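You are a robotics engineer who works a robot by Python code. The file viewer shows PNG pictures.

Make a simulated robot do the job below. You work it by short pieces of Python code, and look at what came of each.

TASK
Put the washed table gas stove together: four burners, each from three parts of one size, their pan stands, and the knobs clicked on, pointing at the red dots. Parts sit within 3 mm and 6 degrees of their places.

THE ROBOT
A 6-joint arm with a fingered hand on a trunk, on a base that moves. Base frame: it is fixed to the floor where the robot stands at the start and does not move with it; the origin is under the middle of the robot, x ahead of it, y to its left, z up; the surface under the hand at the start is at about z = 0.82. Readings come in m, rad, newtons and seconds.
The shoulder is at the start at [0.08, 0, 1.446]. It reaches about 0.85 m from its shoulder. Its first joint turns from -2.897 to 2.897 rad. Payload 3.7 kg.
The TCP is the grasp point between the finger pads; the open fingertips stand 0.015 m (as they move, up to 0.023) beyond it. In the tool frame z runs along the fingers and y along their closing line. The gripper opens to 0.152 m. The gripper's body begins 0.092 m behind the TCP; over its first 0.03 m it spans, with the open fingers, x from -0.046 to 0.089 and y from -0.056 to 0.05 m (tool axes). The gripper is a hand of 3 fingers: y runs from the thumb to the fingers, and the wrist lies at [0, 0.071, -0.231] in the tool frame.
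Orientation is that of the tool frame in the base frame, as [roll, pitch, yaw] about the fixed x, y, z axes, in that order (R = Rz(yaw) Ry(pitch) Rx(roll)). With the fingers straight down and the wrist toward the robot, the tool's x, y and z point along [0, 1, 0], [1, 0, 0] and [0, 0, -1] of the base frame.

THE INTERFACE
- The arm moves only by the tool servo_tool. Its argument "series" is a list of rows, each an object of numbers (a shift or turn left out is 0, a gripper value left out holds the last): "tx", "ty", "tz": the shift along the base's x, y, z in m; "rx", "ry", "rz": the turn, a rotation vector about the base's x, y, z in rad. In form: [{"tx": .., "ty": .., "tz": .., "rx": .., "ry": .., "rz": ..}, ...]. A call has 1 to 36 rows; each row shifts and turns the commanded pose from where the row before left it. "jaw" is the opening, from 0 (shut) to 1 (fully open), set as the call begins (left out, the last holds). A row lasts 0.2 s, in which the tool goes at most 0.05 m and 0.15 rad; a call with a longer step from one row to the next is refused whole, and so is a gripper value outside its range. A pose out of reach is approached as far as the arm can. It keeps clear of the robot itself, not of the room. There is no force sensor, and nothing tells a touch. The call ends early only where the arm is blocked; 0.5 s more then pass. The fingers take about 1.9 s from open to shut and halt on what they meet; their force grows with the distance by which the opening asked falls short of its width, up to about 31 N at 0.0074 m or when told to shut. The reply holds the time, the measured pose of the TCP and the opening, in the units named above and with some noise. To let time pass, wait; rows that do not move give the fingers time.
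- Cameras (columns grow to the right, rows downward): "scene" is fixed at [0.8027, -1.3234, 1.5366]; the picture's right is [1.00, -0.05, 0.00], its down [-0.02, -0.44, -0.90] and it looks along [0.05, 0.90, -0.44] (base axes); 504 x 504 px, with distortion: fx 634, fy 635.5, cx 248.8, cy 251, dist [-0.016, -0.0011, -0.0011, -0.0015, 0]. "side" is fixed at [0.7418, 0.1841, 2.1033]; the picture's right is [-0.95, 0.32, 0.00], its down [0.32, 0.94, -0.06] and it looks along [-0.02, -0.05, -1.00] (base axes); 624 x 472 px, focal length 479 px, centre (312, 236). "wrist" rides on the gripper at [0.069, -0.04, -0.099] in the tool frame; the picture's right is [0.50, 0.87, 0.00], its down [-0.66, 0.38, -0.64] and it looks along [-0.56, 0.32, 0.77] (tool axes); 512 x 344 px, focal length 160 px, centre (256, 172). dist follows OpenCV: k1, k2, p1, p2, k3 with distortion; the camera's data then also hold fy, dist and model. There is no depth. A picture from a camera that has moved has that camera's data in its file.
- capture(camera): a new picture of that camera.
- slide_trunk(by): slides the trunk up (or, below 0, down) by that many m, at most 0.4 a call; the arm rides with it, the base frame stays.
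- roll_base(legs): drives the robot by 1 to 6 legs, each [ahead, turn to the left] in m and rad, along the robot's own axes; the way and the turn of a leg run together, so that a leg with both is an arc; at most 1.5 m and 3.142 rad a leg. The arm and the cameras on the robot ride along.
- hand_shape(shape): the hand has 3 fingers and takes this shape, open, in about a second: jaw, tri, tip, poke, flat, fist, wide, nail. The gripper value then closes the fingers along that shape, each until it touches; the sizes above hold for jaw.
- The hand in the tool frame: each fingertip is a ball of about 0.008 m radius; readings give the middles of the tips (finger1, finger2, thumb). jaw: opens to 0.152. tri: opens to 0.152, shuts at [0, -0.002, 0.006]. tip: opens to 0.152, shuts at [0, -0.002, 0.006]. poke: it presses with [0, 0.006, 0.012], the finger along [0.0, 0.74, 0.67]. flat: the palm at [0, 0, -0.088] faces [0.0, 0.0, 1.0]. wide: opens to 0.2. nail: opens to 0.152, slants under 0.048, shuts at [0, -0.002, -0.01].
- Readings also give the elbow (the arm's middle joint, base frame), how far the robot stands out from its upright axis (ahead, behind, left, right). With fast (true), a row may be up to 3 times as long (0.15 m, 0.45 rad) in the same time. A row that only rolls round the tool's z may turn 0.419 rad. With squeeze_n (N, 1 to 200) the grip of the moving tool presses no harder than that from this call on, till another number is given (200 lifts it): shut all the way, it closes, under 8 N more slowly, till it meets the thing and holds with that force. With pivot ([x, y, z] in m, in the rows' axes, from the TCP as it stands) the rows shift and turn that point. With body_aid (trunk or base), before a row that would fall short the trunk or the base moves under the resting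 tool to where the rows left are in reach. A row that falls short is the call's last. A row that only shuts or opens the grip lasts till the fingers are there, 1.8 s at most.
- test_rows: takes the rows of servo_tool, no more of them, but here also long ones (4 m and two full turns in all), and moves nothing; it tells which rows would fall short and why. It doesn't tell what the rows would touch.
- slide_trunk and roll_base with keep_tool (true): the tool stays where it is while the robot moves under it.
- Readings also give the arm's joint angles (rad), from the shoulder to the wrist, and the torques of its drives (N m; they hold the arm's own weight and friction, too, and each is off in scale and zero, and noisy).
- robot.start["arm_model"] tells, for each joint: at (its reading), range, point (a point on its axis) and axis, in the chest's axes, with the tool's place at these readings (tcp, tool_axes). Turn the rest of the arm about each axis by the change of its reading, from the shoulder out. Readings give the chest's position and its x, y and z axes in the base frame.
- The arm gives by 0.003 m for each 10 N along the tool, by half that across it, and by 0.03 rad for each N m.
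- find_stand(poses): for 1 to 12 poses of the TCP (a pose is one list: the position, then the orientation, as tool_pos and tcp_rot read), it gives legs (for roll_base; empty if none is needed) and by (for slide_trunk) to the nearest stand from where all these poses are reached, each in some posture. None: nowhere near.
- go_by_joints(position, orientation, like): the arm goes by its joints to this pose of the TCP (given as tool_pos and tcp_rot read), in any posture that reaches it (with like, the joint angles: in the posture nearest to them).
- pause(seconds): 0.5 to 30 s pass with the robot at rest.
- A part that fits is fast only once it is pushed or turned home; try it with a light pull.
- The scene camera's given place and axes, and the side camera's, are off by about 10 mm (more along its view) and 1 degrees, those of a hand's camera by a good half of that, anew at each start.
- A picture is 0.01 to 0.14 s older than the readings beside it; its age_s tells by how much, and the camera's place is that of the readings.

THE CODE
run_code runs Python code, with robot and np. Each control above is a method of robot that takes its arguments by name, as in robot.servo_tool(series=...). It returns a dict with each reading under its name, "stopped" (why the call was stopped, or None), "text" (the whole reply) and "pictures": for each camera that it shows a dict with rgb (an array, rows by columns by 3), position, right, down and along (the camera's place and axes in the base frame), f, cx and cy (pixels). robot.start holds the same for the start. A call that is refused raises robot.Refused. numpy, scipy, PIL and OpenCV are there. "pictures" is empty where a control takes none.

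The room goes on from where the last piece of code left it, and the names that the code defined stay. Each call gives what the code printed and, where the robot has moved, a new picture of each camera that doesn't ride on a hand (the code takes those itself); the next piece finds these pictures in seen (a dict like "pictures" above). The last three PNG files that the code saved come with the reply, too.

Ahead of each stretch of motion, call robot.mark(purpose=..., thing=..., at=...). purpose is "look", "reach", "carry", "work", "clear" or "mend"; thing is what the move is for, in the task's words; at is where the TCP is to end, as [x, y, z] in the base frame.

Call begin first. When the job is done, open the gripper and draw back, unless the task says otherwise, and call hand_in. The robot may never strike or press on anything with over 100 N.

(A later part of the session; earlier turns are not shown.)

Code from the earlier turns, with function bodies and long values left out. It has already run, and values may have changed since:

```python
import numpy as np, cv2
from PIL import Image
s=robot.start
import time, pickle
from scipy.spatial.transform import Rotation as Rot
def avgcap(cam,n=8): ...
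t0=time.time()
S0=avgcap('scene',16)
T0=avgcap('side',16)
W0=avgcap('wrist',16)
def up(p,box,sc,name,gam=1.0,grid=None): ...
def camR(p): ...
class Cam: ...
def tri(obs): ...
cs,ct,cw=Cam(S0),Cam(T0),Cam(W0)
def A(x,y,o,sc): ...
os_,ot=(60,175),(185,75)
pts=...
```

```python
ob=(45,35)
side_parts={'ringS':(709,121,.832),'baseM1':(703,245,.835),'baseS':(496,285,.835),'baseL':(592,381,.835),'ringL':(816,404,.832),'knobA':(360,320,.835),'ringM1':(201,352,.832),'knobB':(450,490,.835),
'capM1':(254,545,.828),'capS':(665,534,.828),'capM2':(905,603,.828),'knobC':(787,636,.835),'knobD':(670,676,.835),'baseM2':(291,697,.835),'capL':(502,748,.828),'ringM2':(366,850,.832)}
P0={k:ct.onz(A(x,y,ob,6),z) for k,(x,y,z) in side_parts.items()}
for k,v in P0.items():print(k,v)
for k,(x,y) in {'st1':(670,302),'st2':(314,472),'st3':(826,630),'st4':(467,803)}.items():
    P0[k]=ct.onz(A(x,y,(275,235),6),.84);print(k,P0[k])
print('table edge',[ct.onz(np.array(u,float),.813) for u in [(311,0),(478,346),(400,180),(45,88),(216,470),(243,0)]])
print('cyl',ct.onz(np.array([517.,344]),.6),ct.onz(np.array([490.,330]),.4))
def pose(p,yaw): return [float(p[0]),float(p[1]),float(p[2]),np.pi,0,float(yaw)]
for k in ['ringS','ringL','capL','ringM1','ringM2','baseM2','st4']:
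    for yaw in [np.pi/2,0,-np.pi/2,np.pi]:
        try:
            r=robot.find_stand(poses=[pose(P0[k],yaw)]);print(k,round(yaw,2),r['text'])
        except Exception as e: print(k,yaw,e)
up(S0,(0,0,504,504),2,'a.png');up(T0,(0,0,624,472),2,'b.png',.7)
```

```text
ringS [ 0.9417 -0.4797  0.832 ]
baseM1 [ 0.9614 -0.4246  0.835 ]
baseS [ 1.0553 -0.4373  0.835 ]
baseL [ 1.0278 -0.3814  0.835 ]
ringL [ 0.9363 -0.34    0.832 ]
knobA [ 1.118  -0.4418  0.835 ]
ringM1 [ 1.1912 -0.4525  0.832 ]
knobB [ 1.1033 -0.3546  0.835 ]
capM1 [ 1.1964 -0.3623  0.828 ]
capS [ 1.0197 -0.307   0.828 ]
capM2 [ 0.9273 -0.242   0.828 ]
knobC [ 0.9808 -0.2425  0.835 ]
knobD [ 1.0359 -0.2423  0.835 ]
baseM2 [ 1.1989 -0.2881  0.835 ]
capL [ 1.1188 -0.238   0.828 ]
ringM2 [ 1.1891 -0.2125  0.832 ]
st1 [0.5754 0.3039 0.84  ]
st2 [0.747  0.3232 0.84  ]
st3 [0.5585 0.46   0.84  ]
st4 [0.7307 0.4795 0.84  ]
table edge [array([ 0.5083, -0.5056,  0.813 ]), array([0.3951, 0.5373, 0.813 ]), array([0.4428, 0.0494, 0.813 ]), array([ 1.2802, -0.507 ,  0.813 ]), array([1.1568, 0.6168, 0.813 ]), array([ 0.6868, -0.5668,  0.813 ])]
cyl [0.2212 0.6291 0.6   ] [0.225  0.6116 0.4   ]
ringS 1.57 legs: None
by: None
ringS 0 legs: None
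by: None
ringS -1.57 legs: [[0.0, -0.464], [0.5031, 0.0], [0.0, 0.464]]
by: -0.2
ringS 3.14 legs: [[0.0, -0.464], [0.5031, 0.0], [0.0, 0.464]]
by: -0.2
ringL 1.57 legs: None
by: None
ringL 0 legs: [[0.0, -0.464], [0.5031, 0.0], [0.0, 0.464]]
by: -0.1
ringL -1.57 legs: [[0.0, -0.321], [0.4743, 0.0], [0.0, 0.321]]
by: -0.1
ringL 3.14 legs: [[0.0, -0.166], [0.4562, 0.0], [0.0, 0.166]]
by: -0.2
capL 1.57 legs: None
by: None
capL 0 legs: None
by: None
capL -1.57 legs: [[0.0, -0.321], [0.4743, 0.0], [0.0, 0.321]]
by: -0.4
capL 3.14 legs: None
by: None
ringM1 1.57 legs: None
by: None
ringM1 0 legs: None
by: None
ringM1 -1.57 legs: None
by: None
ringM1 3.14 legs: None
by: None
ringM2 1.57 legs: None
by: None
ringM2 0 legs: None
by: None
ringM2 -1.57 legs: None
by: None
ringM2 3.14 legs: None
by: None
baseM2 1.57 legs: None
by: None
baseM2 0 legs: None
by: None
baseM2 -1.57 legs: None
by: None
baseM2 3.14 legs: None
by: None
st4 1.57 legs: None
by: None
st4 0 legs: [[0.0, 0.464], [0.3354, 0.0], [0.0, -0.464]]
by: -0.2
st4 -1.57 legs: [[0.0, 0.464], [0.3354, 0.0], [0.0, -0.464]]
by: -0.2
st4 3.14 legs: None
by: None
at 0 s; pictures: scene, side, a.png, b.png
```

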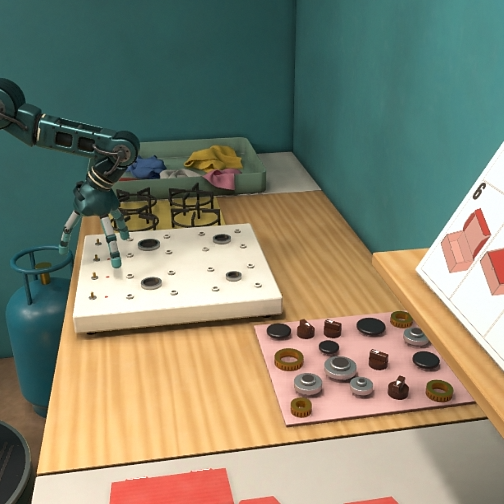

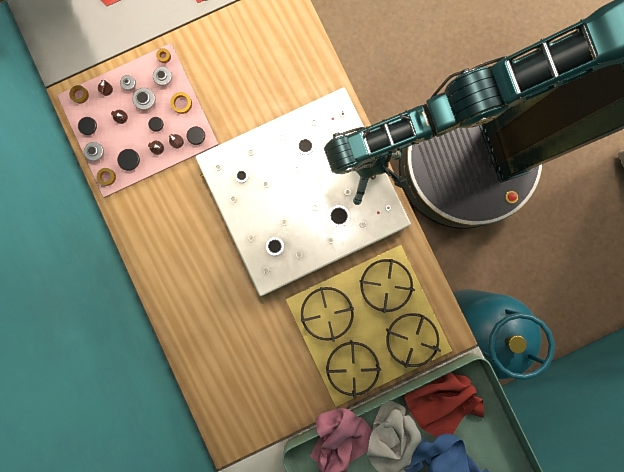

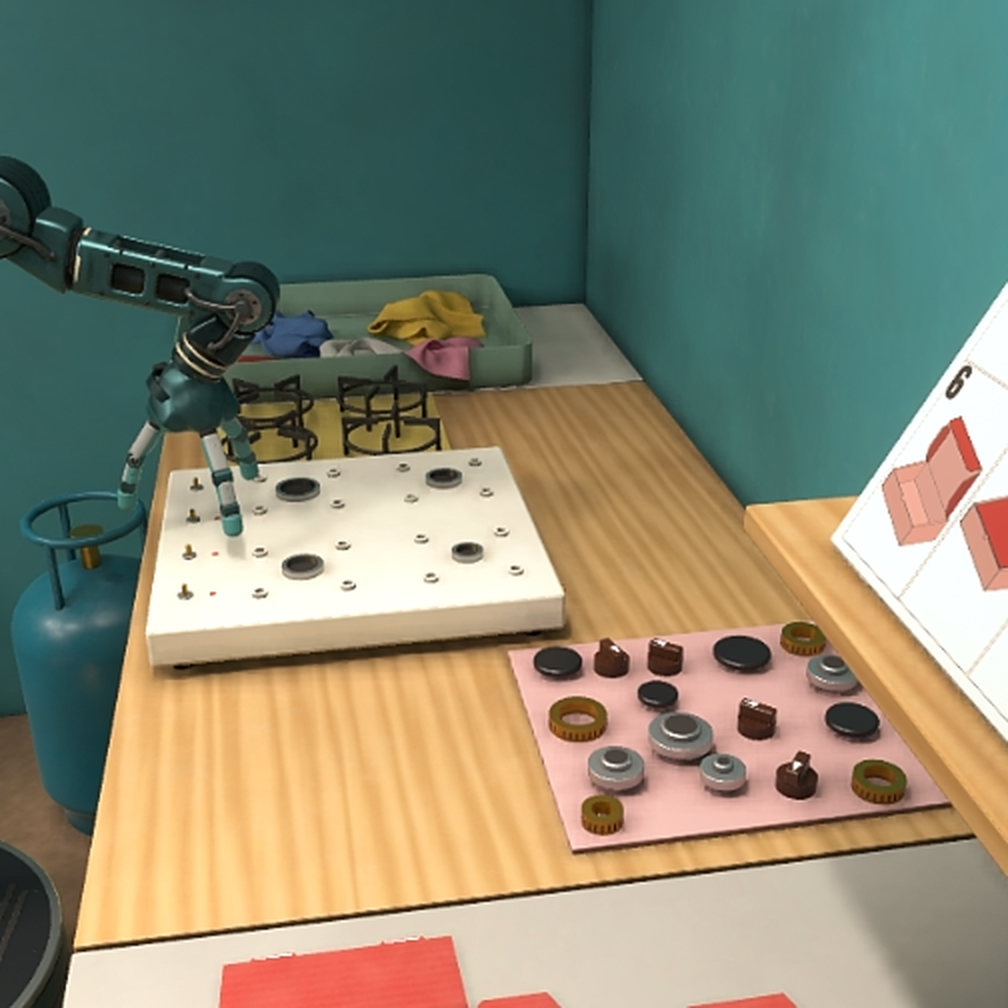

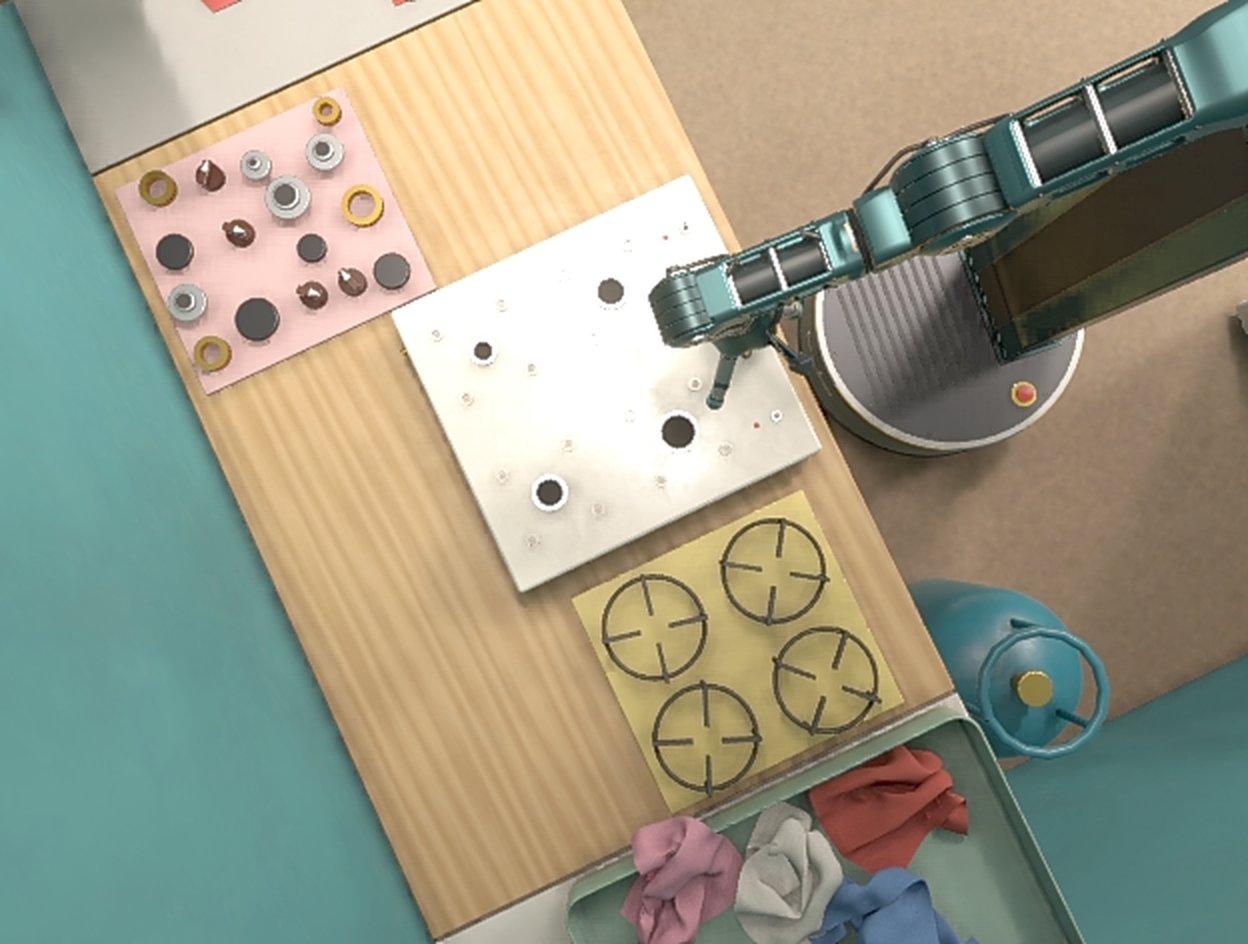

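```python
up(T0,(380,0,624,240),5,'a.png',.6)
up(W0,(0,0,512,344),2.5,'b.png',.7)
for z in (0.2,0.25,0.3,0.35):
    print(z,[ct.onz(np.array(u,float)/2,z)[:2] for u in [(815,320),(1083,340),(945,448),(965,255),(1003,360)]])
am=s['arm_model']
Q0=np.array(am['at']);PT=np.array(am['point']);AX=np.array(am['axis']);RG=np.array(am['range'])
TCP0=np.array(am['tcp']);TA0=np.array(am['tool_axes']).T
print(TA0)
def fk(q,full=False):
    R=np.eye(3);t=np.zeros(3);pts=[]
    for i in range(7):
        pts.append(R@PT[i]+t)
        if i==2: continue
        a=AX[i]/np.linalg.norm(AX[i]);Ri=Rot.from_rotvec(a*(q[i]-Q0[i])).as_matrix()
        t=t+R@(PT[i]-Ri@PT[i]);R=R@Ri
    if full: return R@TCP0+t,R@TA0,np.array(pts)
    return R@TCP0+t,R@TA0
print(fk(Q0,True))
print(np.linalg.norm(PT[3]-PT[1]),np.linalg.norm(PT[5]-PT[3]))
for z in (1.0,1.1,1.2,1.3): print('shelf',z,cs.onz(np.array([373.,254]),z),cs.onz(np.array([416.,270]),z),cs.onz(np.array([503.,415]),z), ct.proj(cs.onz(np.array([373.,254]),z)))
```

```text
0.2 [array([ 0.2452, -0.0812]), array([-0.2499,  0.1314]), array([0.0863, 0.2459]), array([-0.0853, -0.1079]), array([-0.0841,  0.1173])]
0.25 [array([ 0.2582, -0.0742]), array([-0.2239,  0.1328]), array([0.1036, 0.2442]), array([-0.0636, -0.1003]), array([-0.0624,  0.1191])]
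0.3 [array([ 0.2713, -0.0673]), array([-0.1978,  0.1342]), array([0.1208, 0.2426]), array([-0.0418, -0.0926]), array([-0.0407,  0.1208])]
0.35 [array([ 0.2843, -0.0603]), array([-0.1718,  0.1355]), array([0.138, 0.241]), array([-0.0201, -0.0849]), array([-0.019 ,  0.1226])]
[[ 0.      1.      0.0001]
 [ 1.      0.     -0.0001]
 [-0.0001  0.0001 -1.    ]]
(array([ 0.5381,  0.    , -0.5226]), array([[ 0.    ,  1.    ,  0.0001],
       [ 1.    ,  0.    , -0.0001],
       [-0.0001,  0.0001, -1.    ]]), array([[ 0.0799,  0.    ,  0.0983],
       [ 0.0799,  0.    ,  0.0001],
       [ 0.1587,  0.    , -0.0654],
       [ 0.3648,  0.    , -0.1912],
       [ 0.4368,  0.    , -0.2465],
       [ 0.6088,  0.    , -0.2921],
       [ 0.5638,  0.    , -0.3457]]))
0.34316716043351236 0.2640394099372289
shelf 1.0 [ 1.0988 -0.2549  1.    ] [ 1.162  -0.3239  1.    ] [ 1.1582 -0.7168  1.    ] [106.4731 134.3278]
shelf 1.1 [ 1.0437 -0.454   1.1   ] [ 1.0951 -0.5101  1.1   ] [ 1.092  -0.8299  1.1   ] [83.0925 27.2915]
shelf 1.2 [ 0.9885 -0.6531  1.2   ] [ 1.0281 -0.6964  1.2   ] [ 1.0257 -0.9429  1.2   ] [ 55.3238 -99.8328]
shelf 1.3 [ 0.9333 -0.8523  1.3   ] [ 0.9611 -0.8827  1.3   ] [ 0.9595 -1.0559  1.3   ] [  21.8041 -253.2859]
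at 0 s; pictures: a.png, b.png
```

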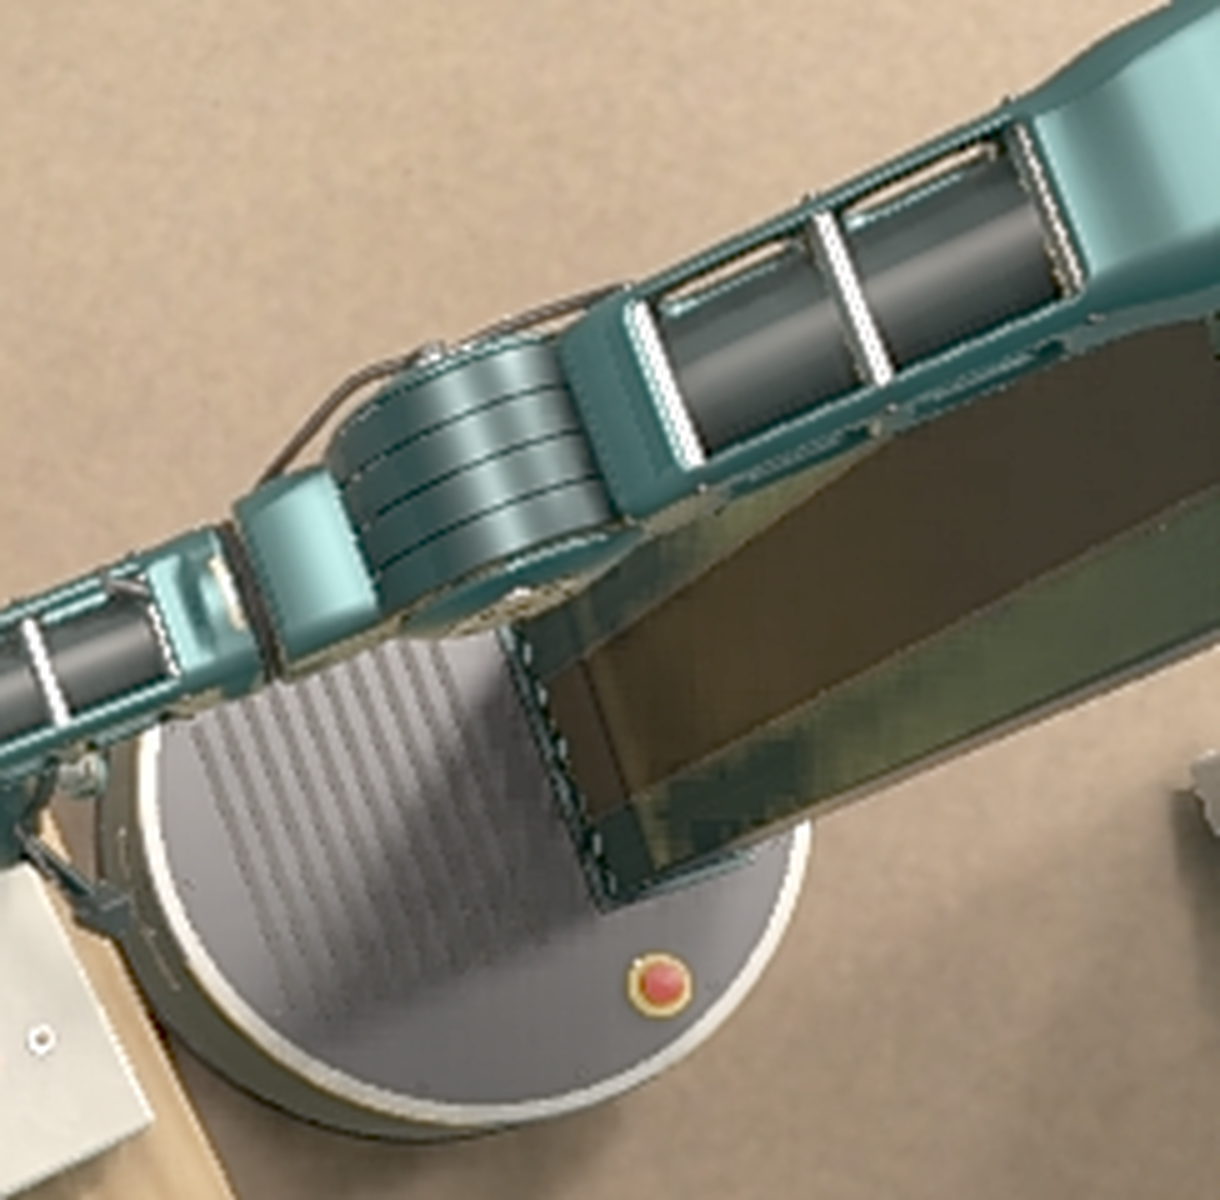

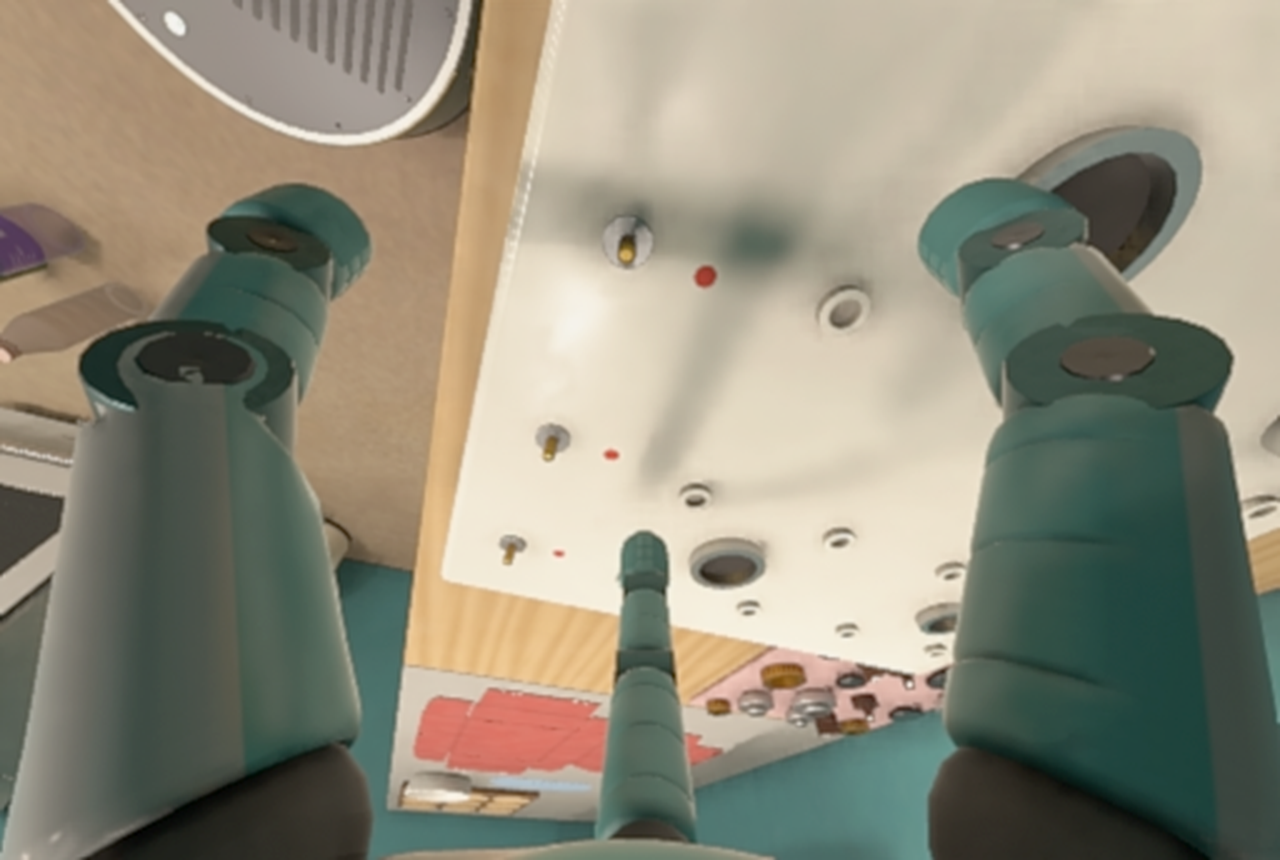

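```python
def Rz(a): return Rot.from_rotvec([0,0,a]).as_matrix()
def Rx_(a): return Rot.from_rotvec([a,0,0]).as_matrix()
def Ry_(a): return Rot.from_rotvec([0,a,0]).as_matrix()
D=np.deg2rad
RD=np.array([[0,1,0],[1,0,0],[0,0,-1.]])
def Rpsi(psi): return Rz(D(psi))@RD     # psi: world heading of the tool's y axis, deg
L1=np.linalg.norm(PT[3]-PT[1]);L2=np.linalg.norm(PT[5]-PT[3])
e1_0=np.arctan2(*(PT[3]-PT[1])[[2,0]]);e2_0=np.arctan2(*(PT[5]-PT[3])[[2,0]]);e5_0=np.arctan2(AX[4][2],AX[4][0]);e7_0=np.arctan2(AX[6][2],AX[6][0])
WOFF=RD.T@(PT[5]-TCP0)
H0=Ry_(-e7_0).T@RD
def wrap(a): return (a+np.pi)%(2*np.pi)-np.pi
def ik(p,R,base,cz,q7ref=None):
    Rb=Rz(base[2]);pc=Rb.T@(np.array(p)-np.array([base[0],base[1],cz]));Rc=Rb.T@R
    W=pc+Rc@WOFF-PT[1];az=np.arctan2(W[1],W[0]);r=np.hypot(W[0],W[1]);d=np.hypot(r,W[2])
    c=(d*d-L1*L1-L2*L2)/(2*L1*L2)
    if abs(c)>1: return None
    b=np.arccos(c);e1=np.arctan2(W[2],r)-np.arctan2(L2*np.sin(b),L1+L2*np.cos(b))
    q=np.zeros(7);q[0]=-az;q[1]=Q0[1]+e1-e1_0;q[3]=Q0[3]+b-(e2_0-e1_0)
    e5=e5_0+(q[1]-Q0[1])+(q[3]-Q0[3])
    M=(Rz(az)@Ry_(-e5)).T@Rc@H0.T
    a,bb,cc=Rot.from_matrix(M).as_euler('XYX')
    q[4]=a;q[5]=-bb;q[6]=cc
    el=np.array([base[0],base[1],cz])+Rb@(PT[1]+Rz(az)@np.array([L1*np.cos(e1),0,L1*np.sin(e1)]))
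    mar=min(min(q[i]-RG[i,0],RG[i,1]-q[i]) for i in (0,1,3,4,5,6))
    return dict(q=q,el=el,mar=mar,d=d,r=r)
print(ik([0.5381,0,0.9217],Rpsi(0),(0,0,0),1.4443))
o=ik([0.5,-0.1,0.96],Rpsi(140),(0,0,0),1.4443);print(o,fk(o['q']),Rpsi(140))
base=(0.50,-0.21,D(6.4))
for k,psi,cz in [('ringM1',126,1.15),('ringM1',140,1.15),('ringM2',126,1.15),('ringM2',126,1.25),('baseM2',126,1.2),('capM1',126,1.15),('capM1',126,1.2),('capL',126,1.3),('baseL',126,1.3),('baseL',126,1.4),('ringS',110,1.4),('knobA',126,1.3)]:
    print(k,psi,cz,ik(P0[k],Rpsi(psi),base,cz))
SK={'FL':(0.636,0.092),'FR':(0.659,-0.109),'BL':(0.817,0.113),'BR':(0.839,-0.088)}
for k,v in SK.items():
    for psi in (90,126,170):
        for cz in (1.3,1.45):
            print(k,psi,cz,ik([*v,0.89],Rpsi(psi),base,cz))
```

```text
.1   ]), 'mar': np.float64(0.5106250933436796), 'd': np.float64(0.600052347903863), 'r': np.float64(0.5699728592002767)}
baseM2 126 1.2 {'q': array([ 0.1633,  1.0584,  0.    ,  0.654 , -0.5498, -1.2746, -2.2061]), 'el': array([ 0.8937, -0.2173,  1.0633]), 'mar': np.float64(0.6190969102247064), 'd': np.float64(0.5941919085584961), 'r': np.float64(0.5787459409761664)}
capM1 126 1.15 {'q': array([ 0.2904,  1.1163,  0.    ,  0.6893, -0.4804, -1.2941, -2.3672]), 'el': array([ 0.8964, -0.2584,  1.0317]), 'mar': np.float64(0.6347439145371325), 'd': np.float64(0.5919152373598464), 'r': np.float64(0.5847846511484063)}
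capM1 126 1.2 {'q': array([ 0.2904,  1.1127,  0.    ,  0.5078, -0.5135, -1.1312, -2.2731]), 'el': array([ 0.8959, -0.2583,  1.0805]), 'mar': np.float64(0.47292657109127734), 'd': np.float64(0.6016840102734684), 'r': np.float64(0.5847846511484063)}
capL 126 1.3 {'q': array([ 0.0709,  0.6497,  0.    ,  1.0885, -0.581 , -1.3453, -2.1406]), 'el': array([ 0.8136, -0.1915,  1.0495]), 'mar': np.float64(0.6618571970802851), 'd': np.float64(0.553785746161759), 'r': np.float64(0.4983052203739552)}
baseL 126 1.3 {'q': array([ 0.4055,  0.4124,  0.    ,  1.5369, -0.4069, -1.3768, -2.5325]), 'el': array([ 0.7411, -0.25  ,  1.0014]), 'mar': np.float64(0.4694998528333252), 'd': np.float64(0.4855122876495392), 'r': np.float64(0.42507060761559223)}
baseL 126 1.4 {'q': array([ 0.4055,  0.3929,  0.    ,  1.1873, -0.4666, -1.0414, -2.3662]), 'el': array([ 0.7355, -0.2483,  1.0981]), 'mar': np.float64(0.6357222293638394), 'd': np.float64(0.5409641221547773), 'r': np.float64(0.42507060761559223)}
ringS 110 1.4 {'q': array([ 0.672 ,  0.3055,  0.    ,  1.3129, -0.4638, -1.0814, -2.3729]), 'el': array([ 0.6947, -0.2734,  1.0851]), 'mar': np.float64(0.6290630227867506), 'd': np.float64(0.5227965291641112), 'r': np.float64(0.39917721741858136)}
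knobA 126 1.3 {'q': array([ 0.4654,  0.7869,  0.    ,  0.8475, -0.4203, -1.0647, -2.4553]), 'el': array([ 0.8294, -0.2934,  1.0839]), 'mar': np.float64(0.5466224124713479), 'd': np.float64(0.5794925364207549), 'r': np.float64(0.52988153371047)}
FL 90 1.3 {'q': array([-1.3048,  0.3192,  0.    ,  1.9151, -0.4353, -2.9051, -0.5432]), 'el': array([ 0.601 , -0.0624,  0.987 ]), 'mar': np.float64(-0.8979490293417438), 'd': np.float64(0.4096404448969189), 'r': np.float64(0.3681699798942679)}
FL 90 1.45 {'q': array([-1.3048,  0.2061,  0.    ,  1.4881, -0.1438, -2.3811, -0.2232]), 'el': array([ 0.5954, -0.0982,  1.1231]), 'mar': np.float64(-0.3739542203580912), 'd': np.float64(0.4941510842802489), 'r': np.float64(0.3681699798942679)}
FL 126 1.3 {'q': array([-1.4162,  0.2749,  0.    ,  1.9855, -0.9753, -2.6377, -1.4589]), 'el': array([ 0.5848, -0.0748,  0.9811]), 'mar': np.float64(-0.6305528318357547), 'd': np.float64(0.3939369060322717), 'r': np.float64(0.3506139271824193)}
FL 126 1.45 {'q': array([-1.4162,  0.1528,  0.    ,  1.5606, -0.5271, -2.2231, -0.8862]), 'el': array([ 0.5831, -0.1146,  1.118 ]), 'mar': np.float64(-0.21597607552124698), 'd': np.float64(0.4812133476268908), 'r': np.float64(0.3506139271824193)}
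FL 170 1.3 {'q': array([-1.5017,  0.1617,  0.    ,  2.1544, -0.9289, -2.2412, -1.9838]), 'el': array([ 0.5756, -0.1116,  0.9688]), 'mar': np.float64(-0.2340538996399717), 'd': np.float64(0.35450961320380125), 'r': np.float64(0.30564833690682625)}
FL 170 1.45 {'q': array([-1.5017,  0.0199,  0.    ,  1.7258, -0.7099, -1.8439, -1.5181]), 'el': array([ 0.5776, -0.1593,  1.1095]), 'mar': np.float64(0.16324643815256334), 'd': np.float64(0.44950758153106685), 'r': np.float64(0.30564833690682625)}
FR 90 1.3 {'q': array([-1.0043, -0.1807,  0.    ,  2.5478, -1.1595, -2.8285, -1.4993]), 'el': array([ 0.5676, -0.2253,  0.958 ]), 'mar': np.float64(-0.8213697864826539), 'd': np.float64(0.25513478652262134), 'r': np.float64(0.18121147671696605)}
FR 90 1.45 {'q': array([-1.0043, -0.346 ,  0.    ,  2.063 , -0.3968, -2.3224, -0.6371]), 'el': array([ 0.543 , -0.2755,  1.1171]), 'mar': np.float64(-0.3153122241399595), 'd': np.float64(0.376129976595782), 'r': np.float64(0.18121147671696605)}
FR 126 1.3 {'q': array([-1.2096, -0.2688,  0.    ,  2.6182, -1.0914, -2.5505, -1.7566]), 'el': array([ 0.5654, -0.2562,  0.9617]), 'mar': np.float64(-0.5433542972866152), 'd': np.float64(0.2366245133781432), 'r': np.float64(0.15406167703696796)}
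FR 126 1.45 {'q': array([-1.2096, -0.4284,  0.    ,  2.1153, -0.6061, -2.0904, -1.0767]), 'el': array([ 0.5523, -0.3076,  1.125 ]), 'mar': np.float64(-0.0833124712700326), 'd': np.float64(0.3638284765262926), 'r': np.float64(0.15406167703696796)}
FR 170 1.3 {'q': array([-1.3638, -0.4507,  0.    ,  2.7268, -0.8611, -2.1358, -2.0249]), 'el': array([ 0.5683, -0.3177,  0.9775]), 'mar': np.float64(-0.16120675031576148), 'd': np.float64(0.20796349429988298), 'r': np.float64(0.1048458628722061)}
FR 170 1.45 {'q': array([-1.3638, -0.5808,  0.    ,  2.1901, -0.6981, -1.6512, -1.5348]), 'el': array([ 0.5644, -0.3584,  1.1455]), 'mar': np.float64(0.3558927705127217), 'd': np.float64(0.345873987112962), 'r': np.float64(0.1048458628722061)}
BL 90 1.3 {'q': array([-0.9059,  0.5411,  0.    ,  1.5309, -0.6899, -2.5824, -1.0522]), 'el': array([ 0.6876, -0.0259,  1.0255]), 'mar': np.float64(-0.5752366008454235), 'd': np.float64(0.48659539877852365), 'r': np.float64(0.45223768320699503)}
BL 90 1.45 {'q': array([-0.9059,  0.4919,  0.    ,  1.04  , -0.4054, -2.1137, -0.66  ]), 'el': array([ 0.6803, -0.0376,  1.1657]), 'mar': np.float64(-0.10654993613254327), 'd': np.float64(0.5596026108877892), 'r': np.float64(0.45223768320699503)}
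BL 126 1.3 {'q': array([-0.9733,  0.4526,  0.    ,  1.6898, -0.8656, -2.2821, -1.6548]), 'el': array([ 0.6638, -0.0412,  1.0084]), 'mar': np.float64(-0.27497033584662), 'd': np.float64(0.45666787268039605), 'r': np.float64(0.4198682959434284)}
BL 126 1.45 {'q': array([-0.9733,  0.3728,  0.    ,  1.2386, -0.6531, -1.8905, -1.2365]), 'el': array([ 0.6527, -0.0623,  1.1449]), 'mar': np.float64(0.11666386569142118), 'd': np.float64(0.5337841754290196), 'r': np.float64(0.4198682959434284)}
BL 170 1.3 {'q': array([-0.9838,  0.3164,  0.    ,  1.9197, -0.7058, -1.8997, -2.2242]), 'el': array([ 0.6432, -0.0771,  0.9866]), 'mar': np.float64(0.10738525750006223), 'd': np.float64(0.408642271459788), 'r': np.float64(0.36705904977784576)}
BL 170 1.45 {'q': array([-0.9838,  0.2027,  0.    ,  1.4928, -0.6644, -1.477 , -1.8823]), 'el': array([ 0.6265, -0.1095,  1.1228]), 'mar': np.float64(0.530149949942994), 'd': np.float64(0.4933239361958986), 'r': np.float64(0.36705904977784576)}
BR 90 1.3 {'q': array([-0.5044,  0.1931,  0.    ,  2.1092, -1.0202, -2.4785, -1.7338]), 'el': array([ 0.6609, -0.1434,  0.9718]), 'mar': np.float64(-0.4714096330654942), 'd': np.float64(0.3652770885567697), 'r': np.float64(0.31807419169827367)}
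BR 90 1.45 {'q': array([-0.5044,  0.0563,  0.    ,  1.6828, -0.6479, -2.088 , -1.1829]), 'el': array([ 0.6236, -0.1698,  1.1112]), 'mar': np.float64(-0.08089030212791348), 'd': np.float64(0.4580473244376722), 'r': np.float64(0.31807419169827367)}
BR 126 1.3 {'q': array([-0.5513,  0.0873,  0.    ,  2.2555, -0.8778, -2.1536, -2.1108]), 'el': array([ 0.6304, -0.1613,  0.9631]), 'mar': np.float64(-0.1465036525399528), 'd': np.float64(0.32984441375254275), 'r': np.float64(0.2766607620963959)}
BR 126 1.45 {'q': array([-0.5513, -0.0645,  0.    ,  1.8191, -0.7088, -1.7334, -1.6634]), 'el': array([ 0.5896, -0.1931,  1.1072]), 'mar': np.float64(0.27372228010191035), 'd': np.float64(0.43032236437786797), 'r': np.float64(0.2766607620963959)}
BR 170 1.3 {'q': array([-0.4716, -0.0443,  0.    ,  2.4137, -0.4704, -1.7958, -2.6272]), 'el': array([ 0.596 , -0.1901,  0.9575]), 'mar': np.float64(0.15195233051589208), 'd': np.float64(0.2899367363082531), 'r': np.float64(0.22761184297193654)}
BR 170 1.45 {'q': array([-0.4716, -0.2079,  0.    ,  1.9561, -0.4859, -1.2405, -2.3446]), 'el': array([ 0.5492, -0.221 ,  1.1088]), 'mar': np.float64(0.6095239290954559), 'd': np.float64(0.4005537555198821), 'r': np.float64(0.22761184297193654)}
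at 0 s; pictures: none, as the robot has not moved
```

```python
for i in range(3):
    p=robot.capture(camera='wrist')['pictures']['wrist'];print(p['position'],p['along'],p['age_s'])
print(W0['position'],W0['along'])
class ST: pass
st=ST();st.p=np.array([0.5384,0,0.9234]);st.R=Rpsi(0);st.r=s;st.log=[]
def Rof(r): return Rot.from_euler('xyz',r['tcp_rot']).as_matrix()
def psi_of(R): return np.degrees(np.arctan2(R[1,1],R[0,1]))
def show(r):
    R=Rof(r);print('t',r['t'],'stop',r['stopped'],'pos',np.array(r['tool_pos']),'psi %.1f'%psi_of(R),'zax',R[:,2],'gap',r['finger_gap'],'base',r['robot x, y, heading'],'cz',r['chest position'][2]);print('   q',r['joint angles'],'tau',r['joint torques'])
def mkrows(way,p0=None,R0=None,v=0.04,w=0.13,ease=True):
    # way: list of (pos,R); smooth speed along the polyline, corners rounded by the sampling
    p0=st.p if p0 is None else p0;R0=st.R if R0 is None else R0
    P=[np.array(p0,float)];RR=[R0]
    for p,R in way: P.append(np.array(p,float));RR.append(RR[-1] if R is None else R)
    rv=[Rot.from_matrix(RR[i+1]@RR[i].T).as_rotvec() for i in range(len(P)-1)]
    vs=v if np.ndim(v) else [v]*len(rv)
    c=np.array([max(np.linalg.norm(P[i+1]-P[i])/vs[i],np.linalg.norm(rv[i])/w,1e-6) for i in range(len(rv))]);C=np.r_[0,np.cumsum(c)]
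    n=max(1,int(np.ceil(C[-1]+(1 if ease and C[-1]>1.5 else 0))))
    wt=np.ones(n)
    if ease and n>2: wt[0]=wt[-1]=0.5
    u=np.r_[0,np.cumsum(wt)]/wt.sum()*C[-1];out=[]
    for x in u:
        i=min(np.searchsorted(C,x,side='right')-1,len(rv)-1);f=(x-C[i])/c[i]
        out.append((P[i]+f*(P[i+1]-P[i]),Rot.from_rotvec(f*rv[i]).as_matrix()@RR[i]))
    rows=[]
    for (a,Ra),(b,Rb) in zip(out[:-1],out[1:]):
        d=b-a;r=Rot.from_matrix(Rb@Ra.T).as_rotvec()
        rows.append(dict(zip(('tx','ty','tz','rx','ry','rz'),map(float,np.r_[d,r]))))
    return rows,out
def curbase():
    r=st.r;return tuple(r['robot x, y, heading']),r['chest position'][2]
def chk(out,base=None,cz=None):
    b,c=curbase();base=b if base is None else base;cz=c if cz is None else cz
    o=[ik(p,R,base,cz) for p,R in out]
    if any(x is None for x in o): return 'UNREACH %s'%[i for i,x in enumerate(o) if x is None]
    q=np.array([x['q'] for x in o])
    return 'n=%d minmargin %.2f elbowz %.3f maxdq %.2f dmax %.3f'%(len(o)-1,min(x['mar'] for x in o[1:]),min(x['el'][2] for x in o),np.abs(np.diff(q,axis=0)).max(),max(x['d'] for x in o))
def go(way,dry=False,v=0.04,w=0.13,tail=0,quiet=False,**kw):
    rows,out=mkrows(way,v=v,w=w)
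    rows+= [dict(tx=0.0)]*tail
    if dry:
        print(chk(out));print(robot.test_rows(series=rows)['text']);return
    r=robot.servo_tool(series=rows,**kw)
    st.p,st.R=out[-1];st.r=r;st.log.append({k:v for k,v in r.items() if k!='pictures'})
    if not quiet: show(r)
    e=np.array(r['tool_pos'])-st.p
    if r['stopped'] or np.linalg.norm(e)>0.003: print('!! err',e,r['stopped'])
    return r
go([([0.53,0.0,0.935],Rpsi(35)),([0.54,0.0,0.97],Rpsi(72))],dry=True)
go([([0.53,0.0,0.935],Rpsi(35)),([0.54,0.0,0.97],Rpsi(72)),([0.54,0,0.97],Rpsi(135))],dry=True)
```

```text
[0.4998 0.0689 1.0227] [ 0.3226 -0.5562 -0.7659] 0.049
[0.4998 0.0689 1.0227] [ 0.3226 -0.5562 -0.7659] 0.049
[0.4998 0.0689 1.0227] [ 0.3226 -0.5562 -0.7659] 0.049
[0.4998 0.0689 1.0227] [ 0.3226 -0.5562 -0.7659]
n=11 minmargin -0.13 elbowz 1.183 maxdq 0.14 dmax 0.603
would fall short: row 2, 4, 5, 6, 8, 10 (row 2: joint 5 at its end (1 is at the shoulder); short by 0.004 m and 0.07 rad; another posture of the arm reaches the last pose; with body_aid the robot looks for a place from which the rows are in reach)
fingertips at the last pose, as now bent (base frame): [[0.483, 0.062, 0.963], [0.622, 0.017, 0.963], [0.514, -0.08, 0.963]]
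n=20 minmargin -0.13 elbowz 1.139 maxdq 0.14 dmax 0.603
would fall short: row 2, 4, 5, 6, 8, 10 (row 2: joint 5 at its end (1 is at the shoulder); short by 0.004 m and 0.07 rad; another posture of the arm reaches the last pose; with body_aid the robot looks for a place from which the rows are in reach)
fingertips at the last pose, as now bent (base frame): [[0.458, -0.022, 0.964], [0.561, 0.081, 0.964], [0.599, -0.059, 0.964]]
at 0 s; pictures: scene, side
```

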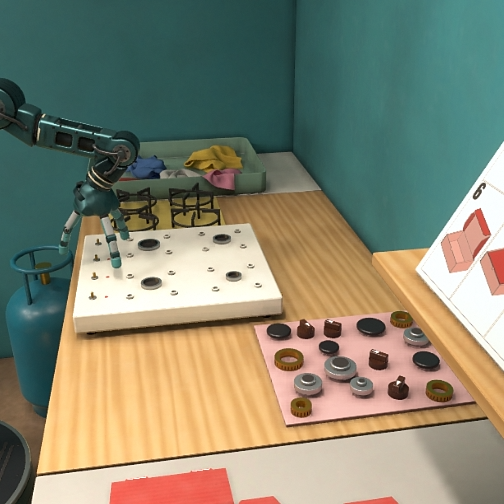

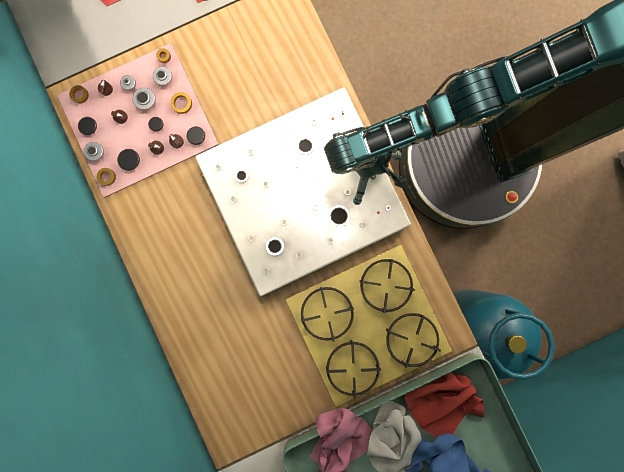

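```python
way1=[([0.541,0,0.9234],Rpsi(18)),([0.551,0.0,0.925],Rpsi(36)),([0.56,0.0,0.93],Rpsi(54)),([0.565,0.0,0.945],Rpsi(75))]
way2=[([0.55,0.0,0.96],Rpsi(105)),([0.53,0,0.97],Rpsi(135))]
for p,R in way1+way2:
    o=ik(p,R,*curbase());print(o['q'],round(o['d'],3))
go(way1+way2,dry=True)
```

```text
[-0.0385  0.8606  0.      0.4776 -0.1945 -2.0099 -0.2969] 0.603
[-0.0757  0.866   0.      0.4725 -0.3693 -1.9347 -0.5782] 0.603
[-0.1065  0.8042  0.      0.6224 -0.5267 -1.8926 -0.8852] 0.596
[-0.132   0.692   0.      0.9042 -0.6633 -1.84   -1.2787] 0.574
[-0.1469  0.4979  0.      1.3174 -0.698  -1.685  -1.8155] 0.522
[-0.1208  0.3402  0.      1.6174 -0.5322 -1.4925 -2.3214] 0.471
n=20 minmargin -0.02 elbowz 1.134 maxdq 0.14 dmax 0.604
every row is in reach
fingertips at the last pose, as now bent (base frame): [[0.448, -0.022, 0.964], [0.552, 0.081, 0.964], [0.589, -0.059, 0.964]]
at 0 s; pictures: scene, side
```

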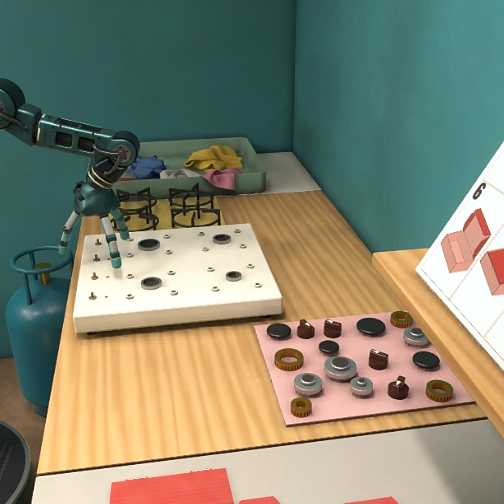

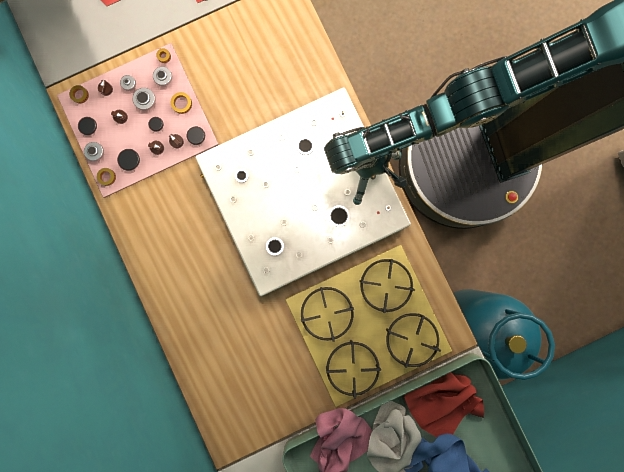

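```python
W0['tool_pos']=np.array(s['tool_pos']);W0['R']=Rof(s);W0['r']={k:v for k,v in s.items() if k!='pictures'}
WS={0:W0};SS={0:S0};TS={0:T0}
def snap(n=5,fixed=0):
    i=max(WS)+1;q=avgcap('wrist',n);q['r']={k:v for k,v in st.r.items() if k!='pictures'};q['tool_pos']=np.array(st.r['tool_pos']);q['R']=Rof(st.r);q['cmd']=(st.p.copy(),st.R.copy());WS[i]=q
    if fixed: SS[i]=avgcap('scene',fixed);TS[i]=avgcap('side',fixed)
    print('snap',i);return i
robot.mark(purpose='reach',thing='large burner base',at=[1.028,-0.381,0.84])
go(way1);i=snap(6,3);up(WS[i],(0,0,512,344),2.5,'a.png')
go(way2);i=snap(6,3);up(WS[i],(0,0,512,344),2.5,'b.png')
```

```text
t 2.8 stop None pos [ 0.5642 -0.0006  0.9436] psi 75.2 zax [-0.0052 -0.0003 -1.    ] gap 0.1519 base [0.0005, 0.0015, -0.0] cz 1.4443
   q [-0.134, 0.698, 0.0, 0.888, -0.661, -1.836, -1.276] tau [0.69, 13.28, 0.09, 3.99, -0.89, -0.1, 0.01]
snap 1
t 5.2 stop None pos [0.5286 0.0008 0.9695] psi 135.0 zax [ 0.0032 -0.0047 -1.    ] gap 0.1519 base [0.0005, 0.0015, -0.0] cz 1.4443
   q [-0.129, 0.34, 0.0, 1.609, -0.541, -1.487, -2.313] tau [1.32, 10.26, -0.25, 4.68, -0.64, 0.36, -0.07]
snap 2
at 5 s; pictures: scene, side, a.png, b.png
```

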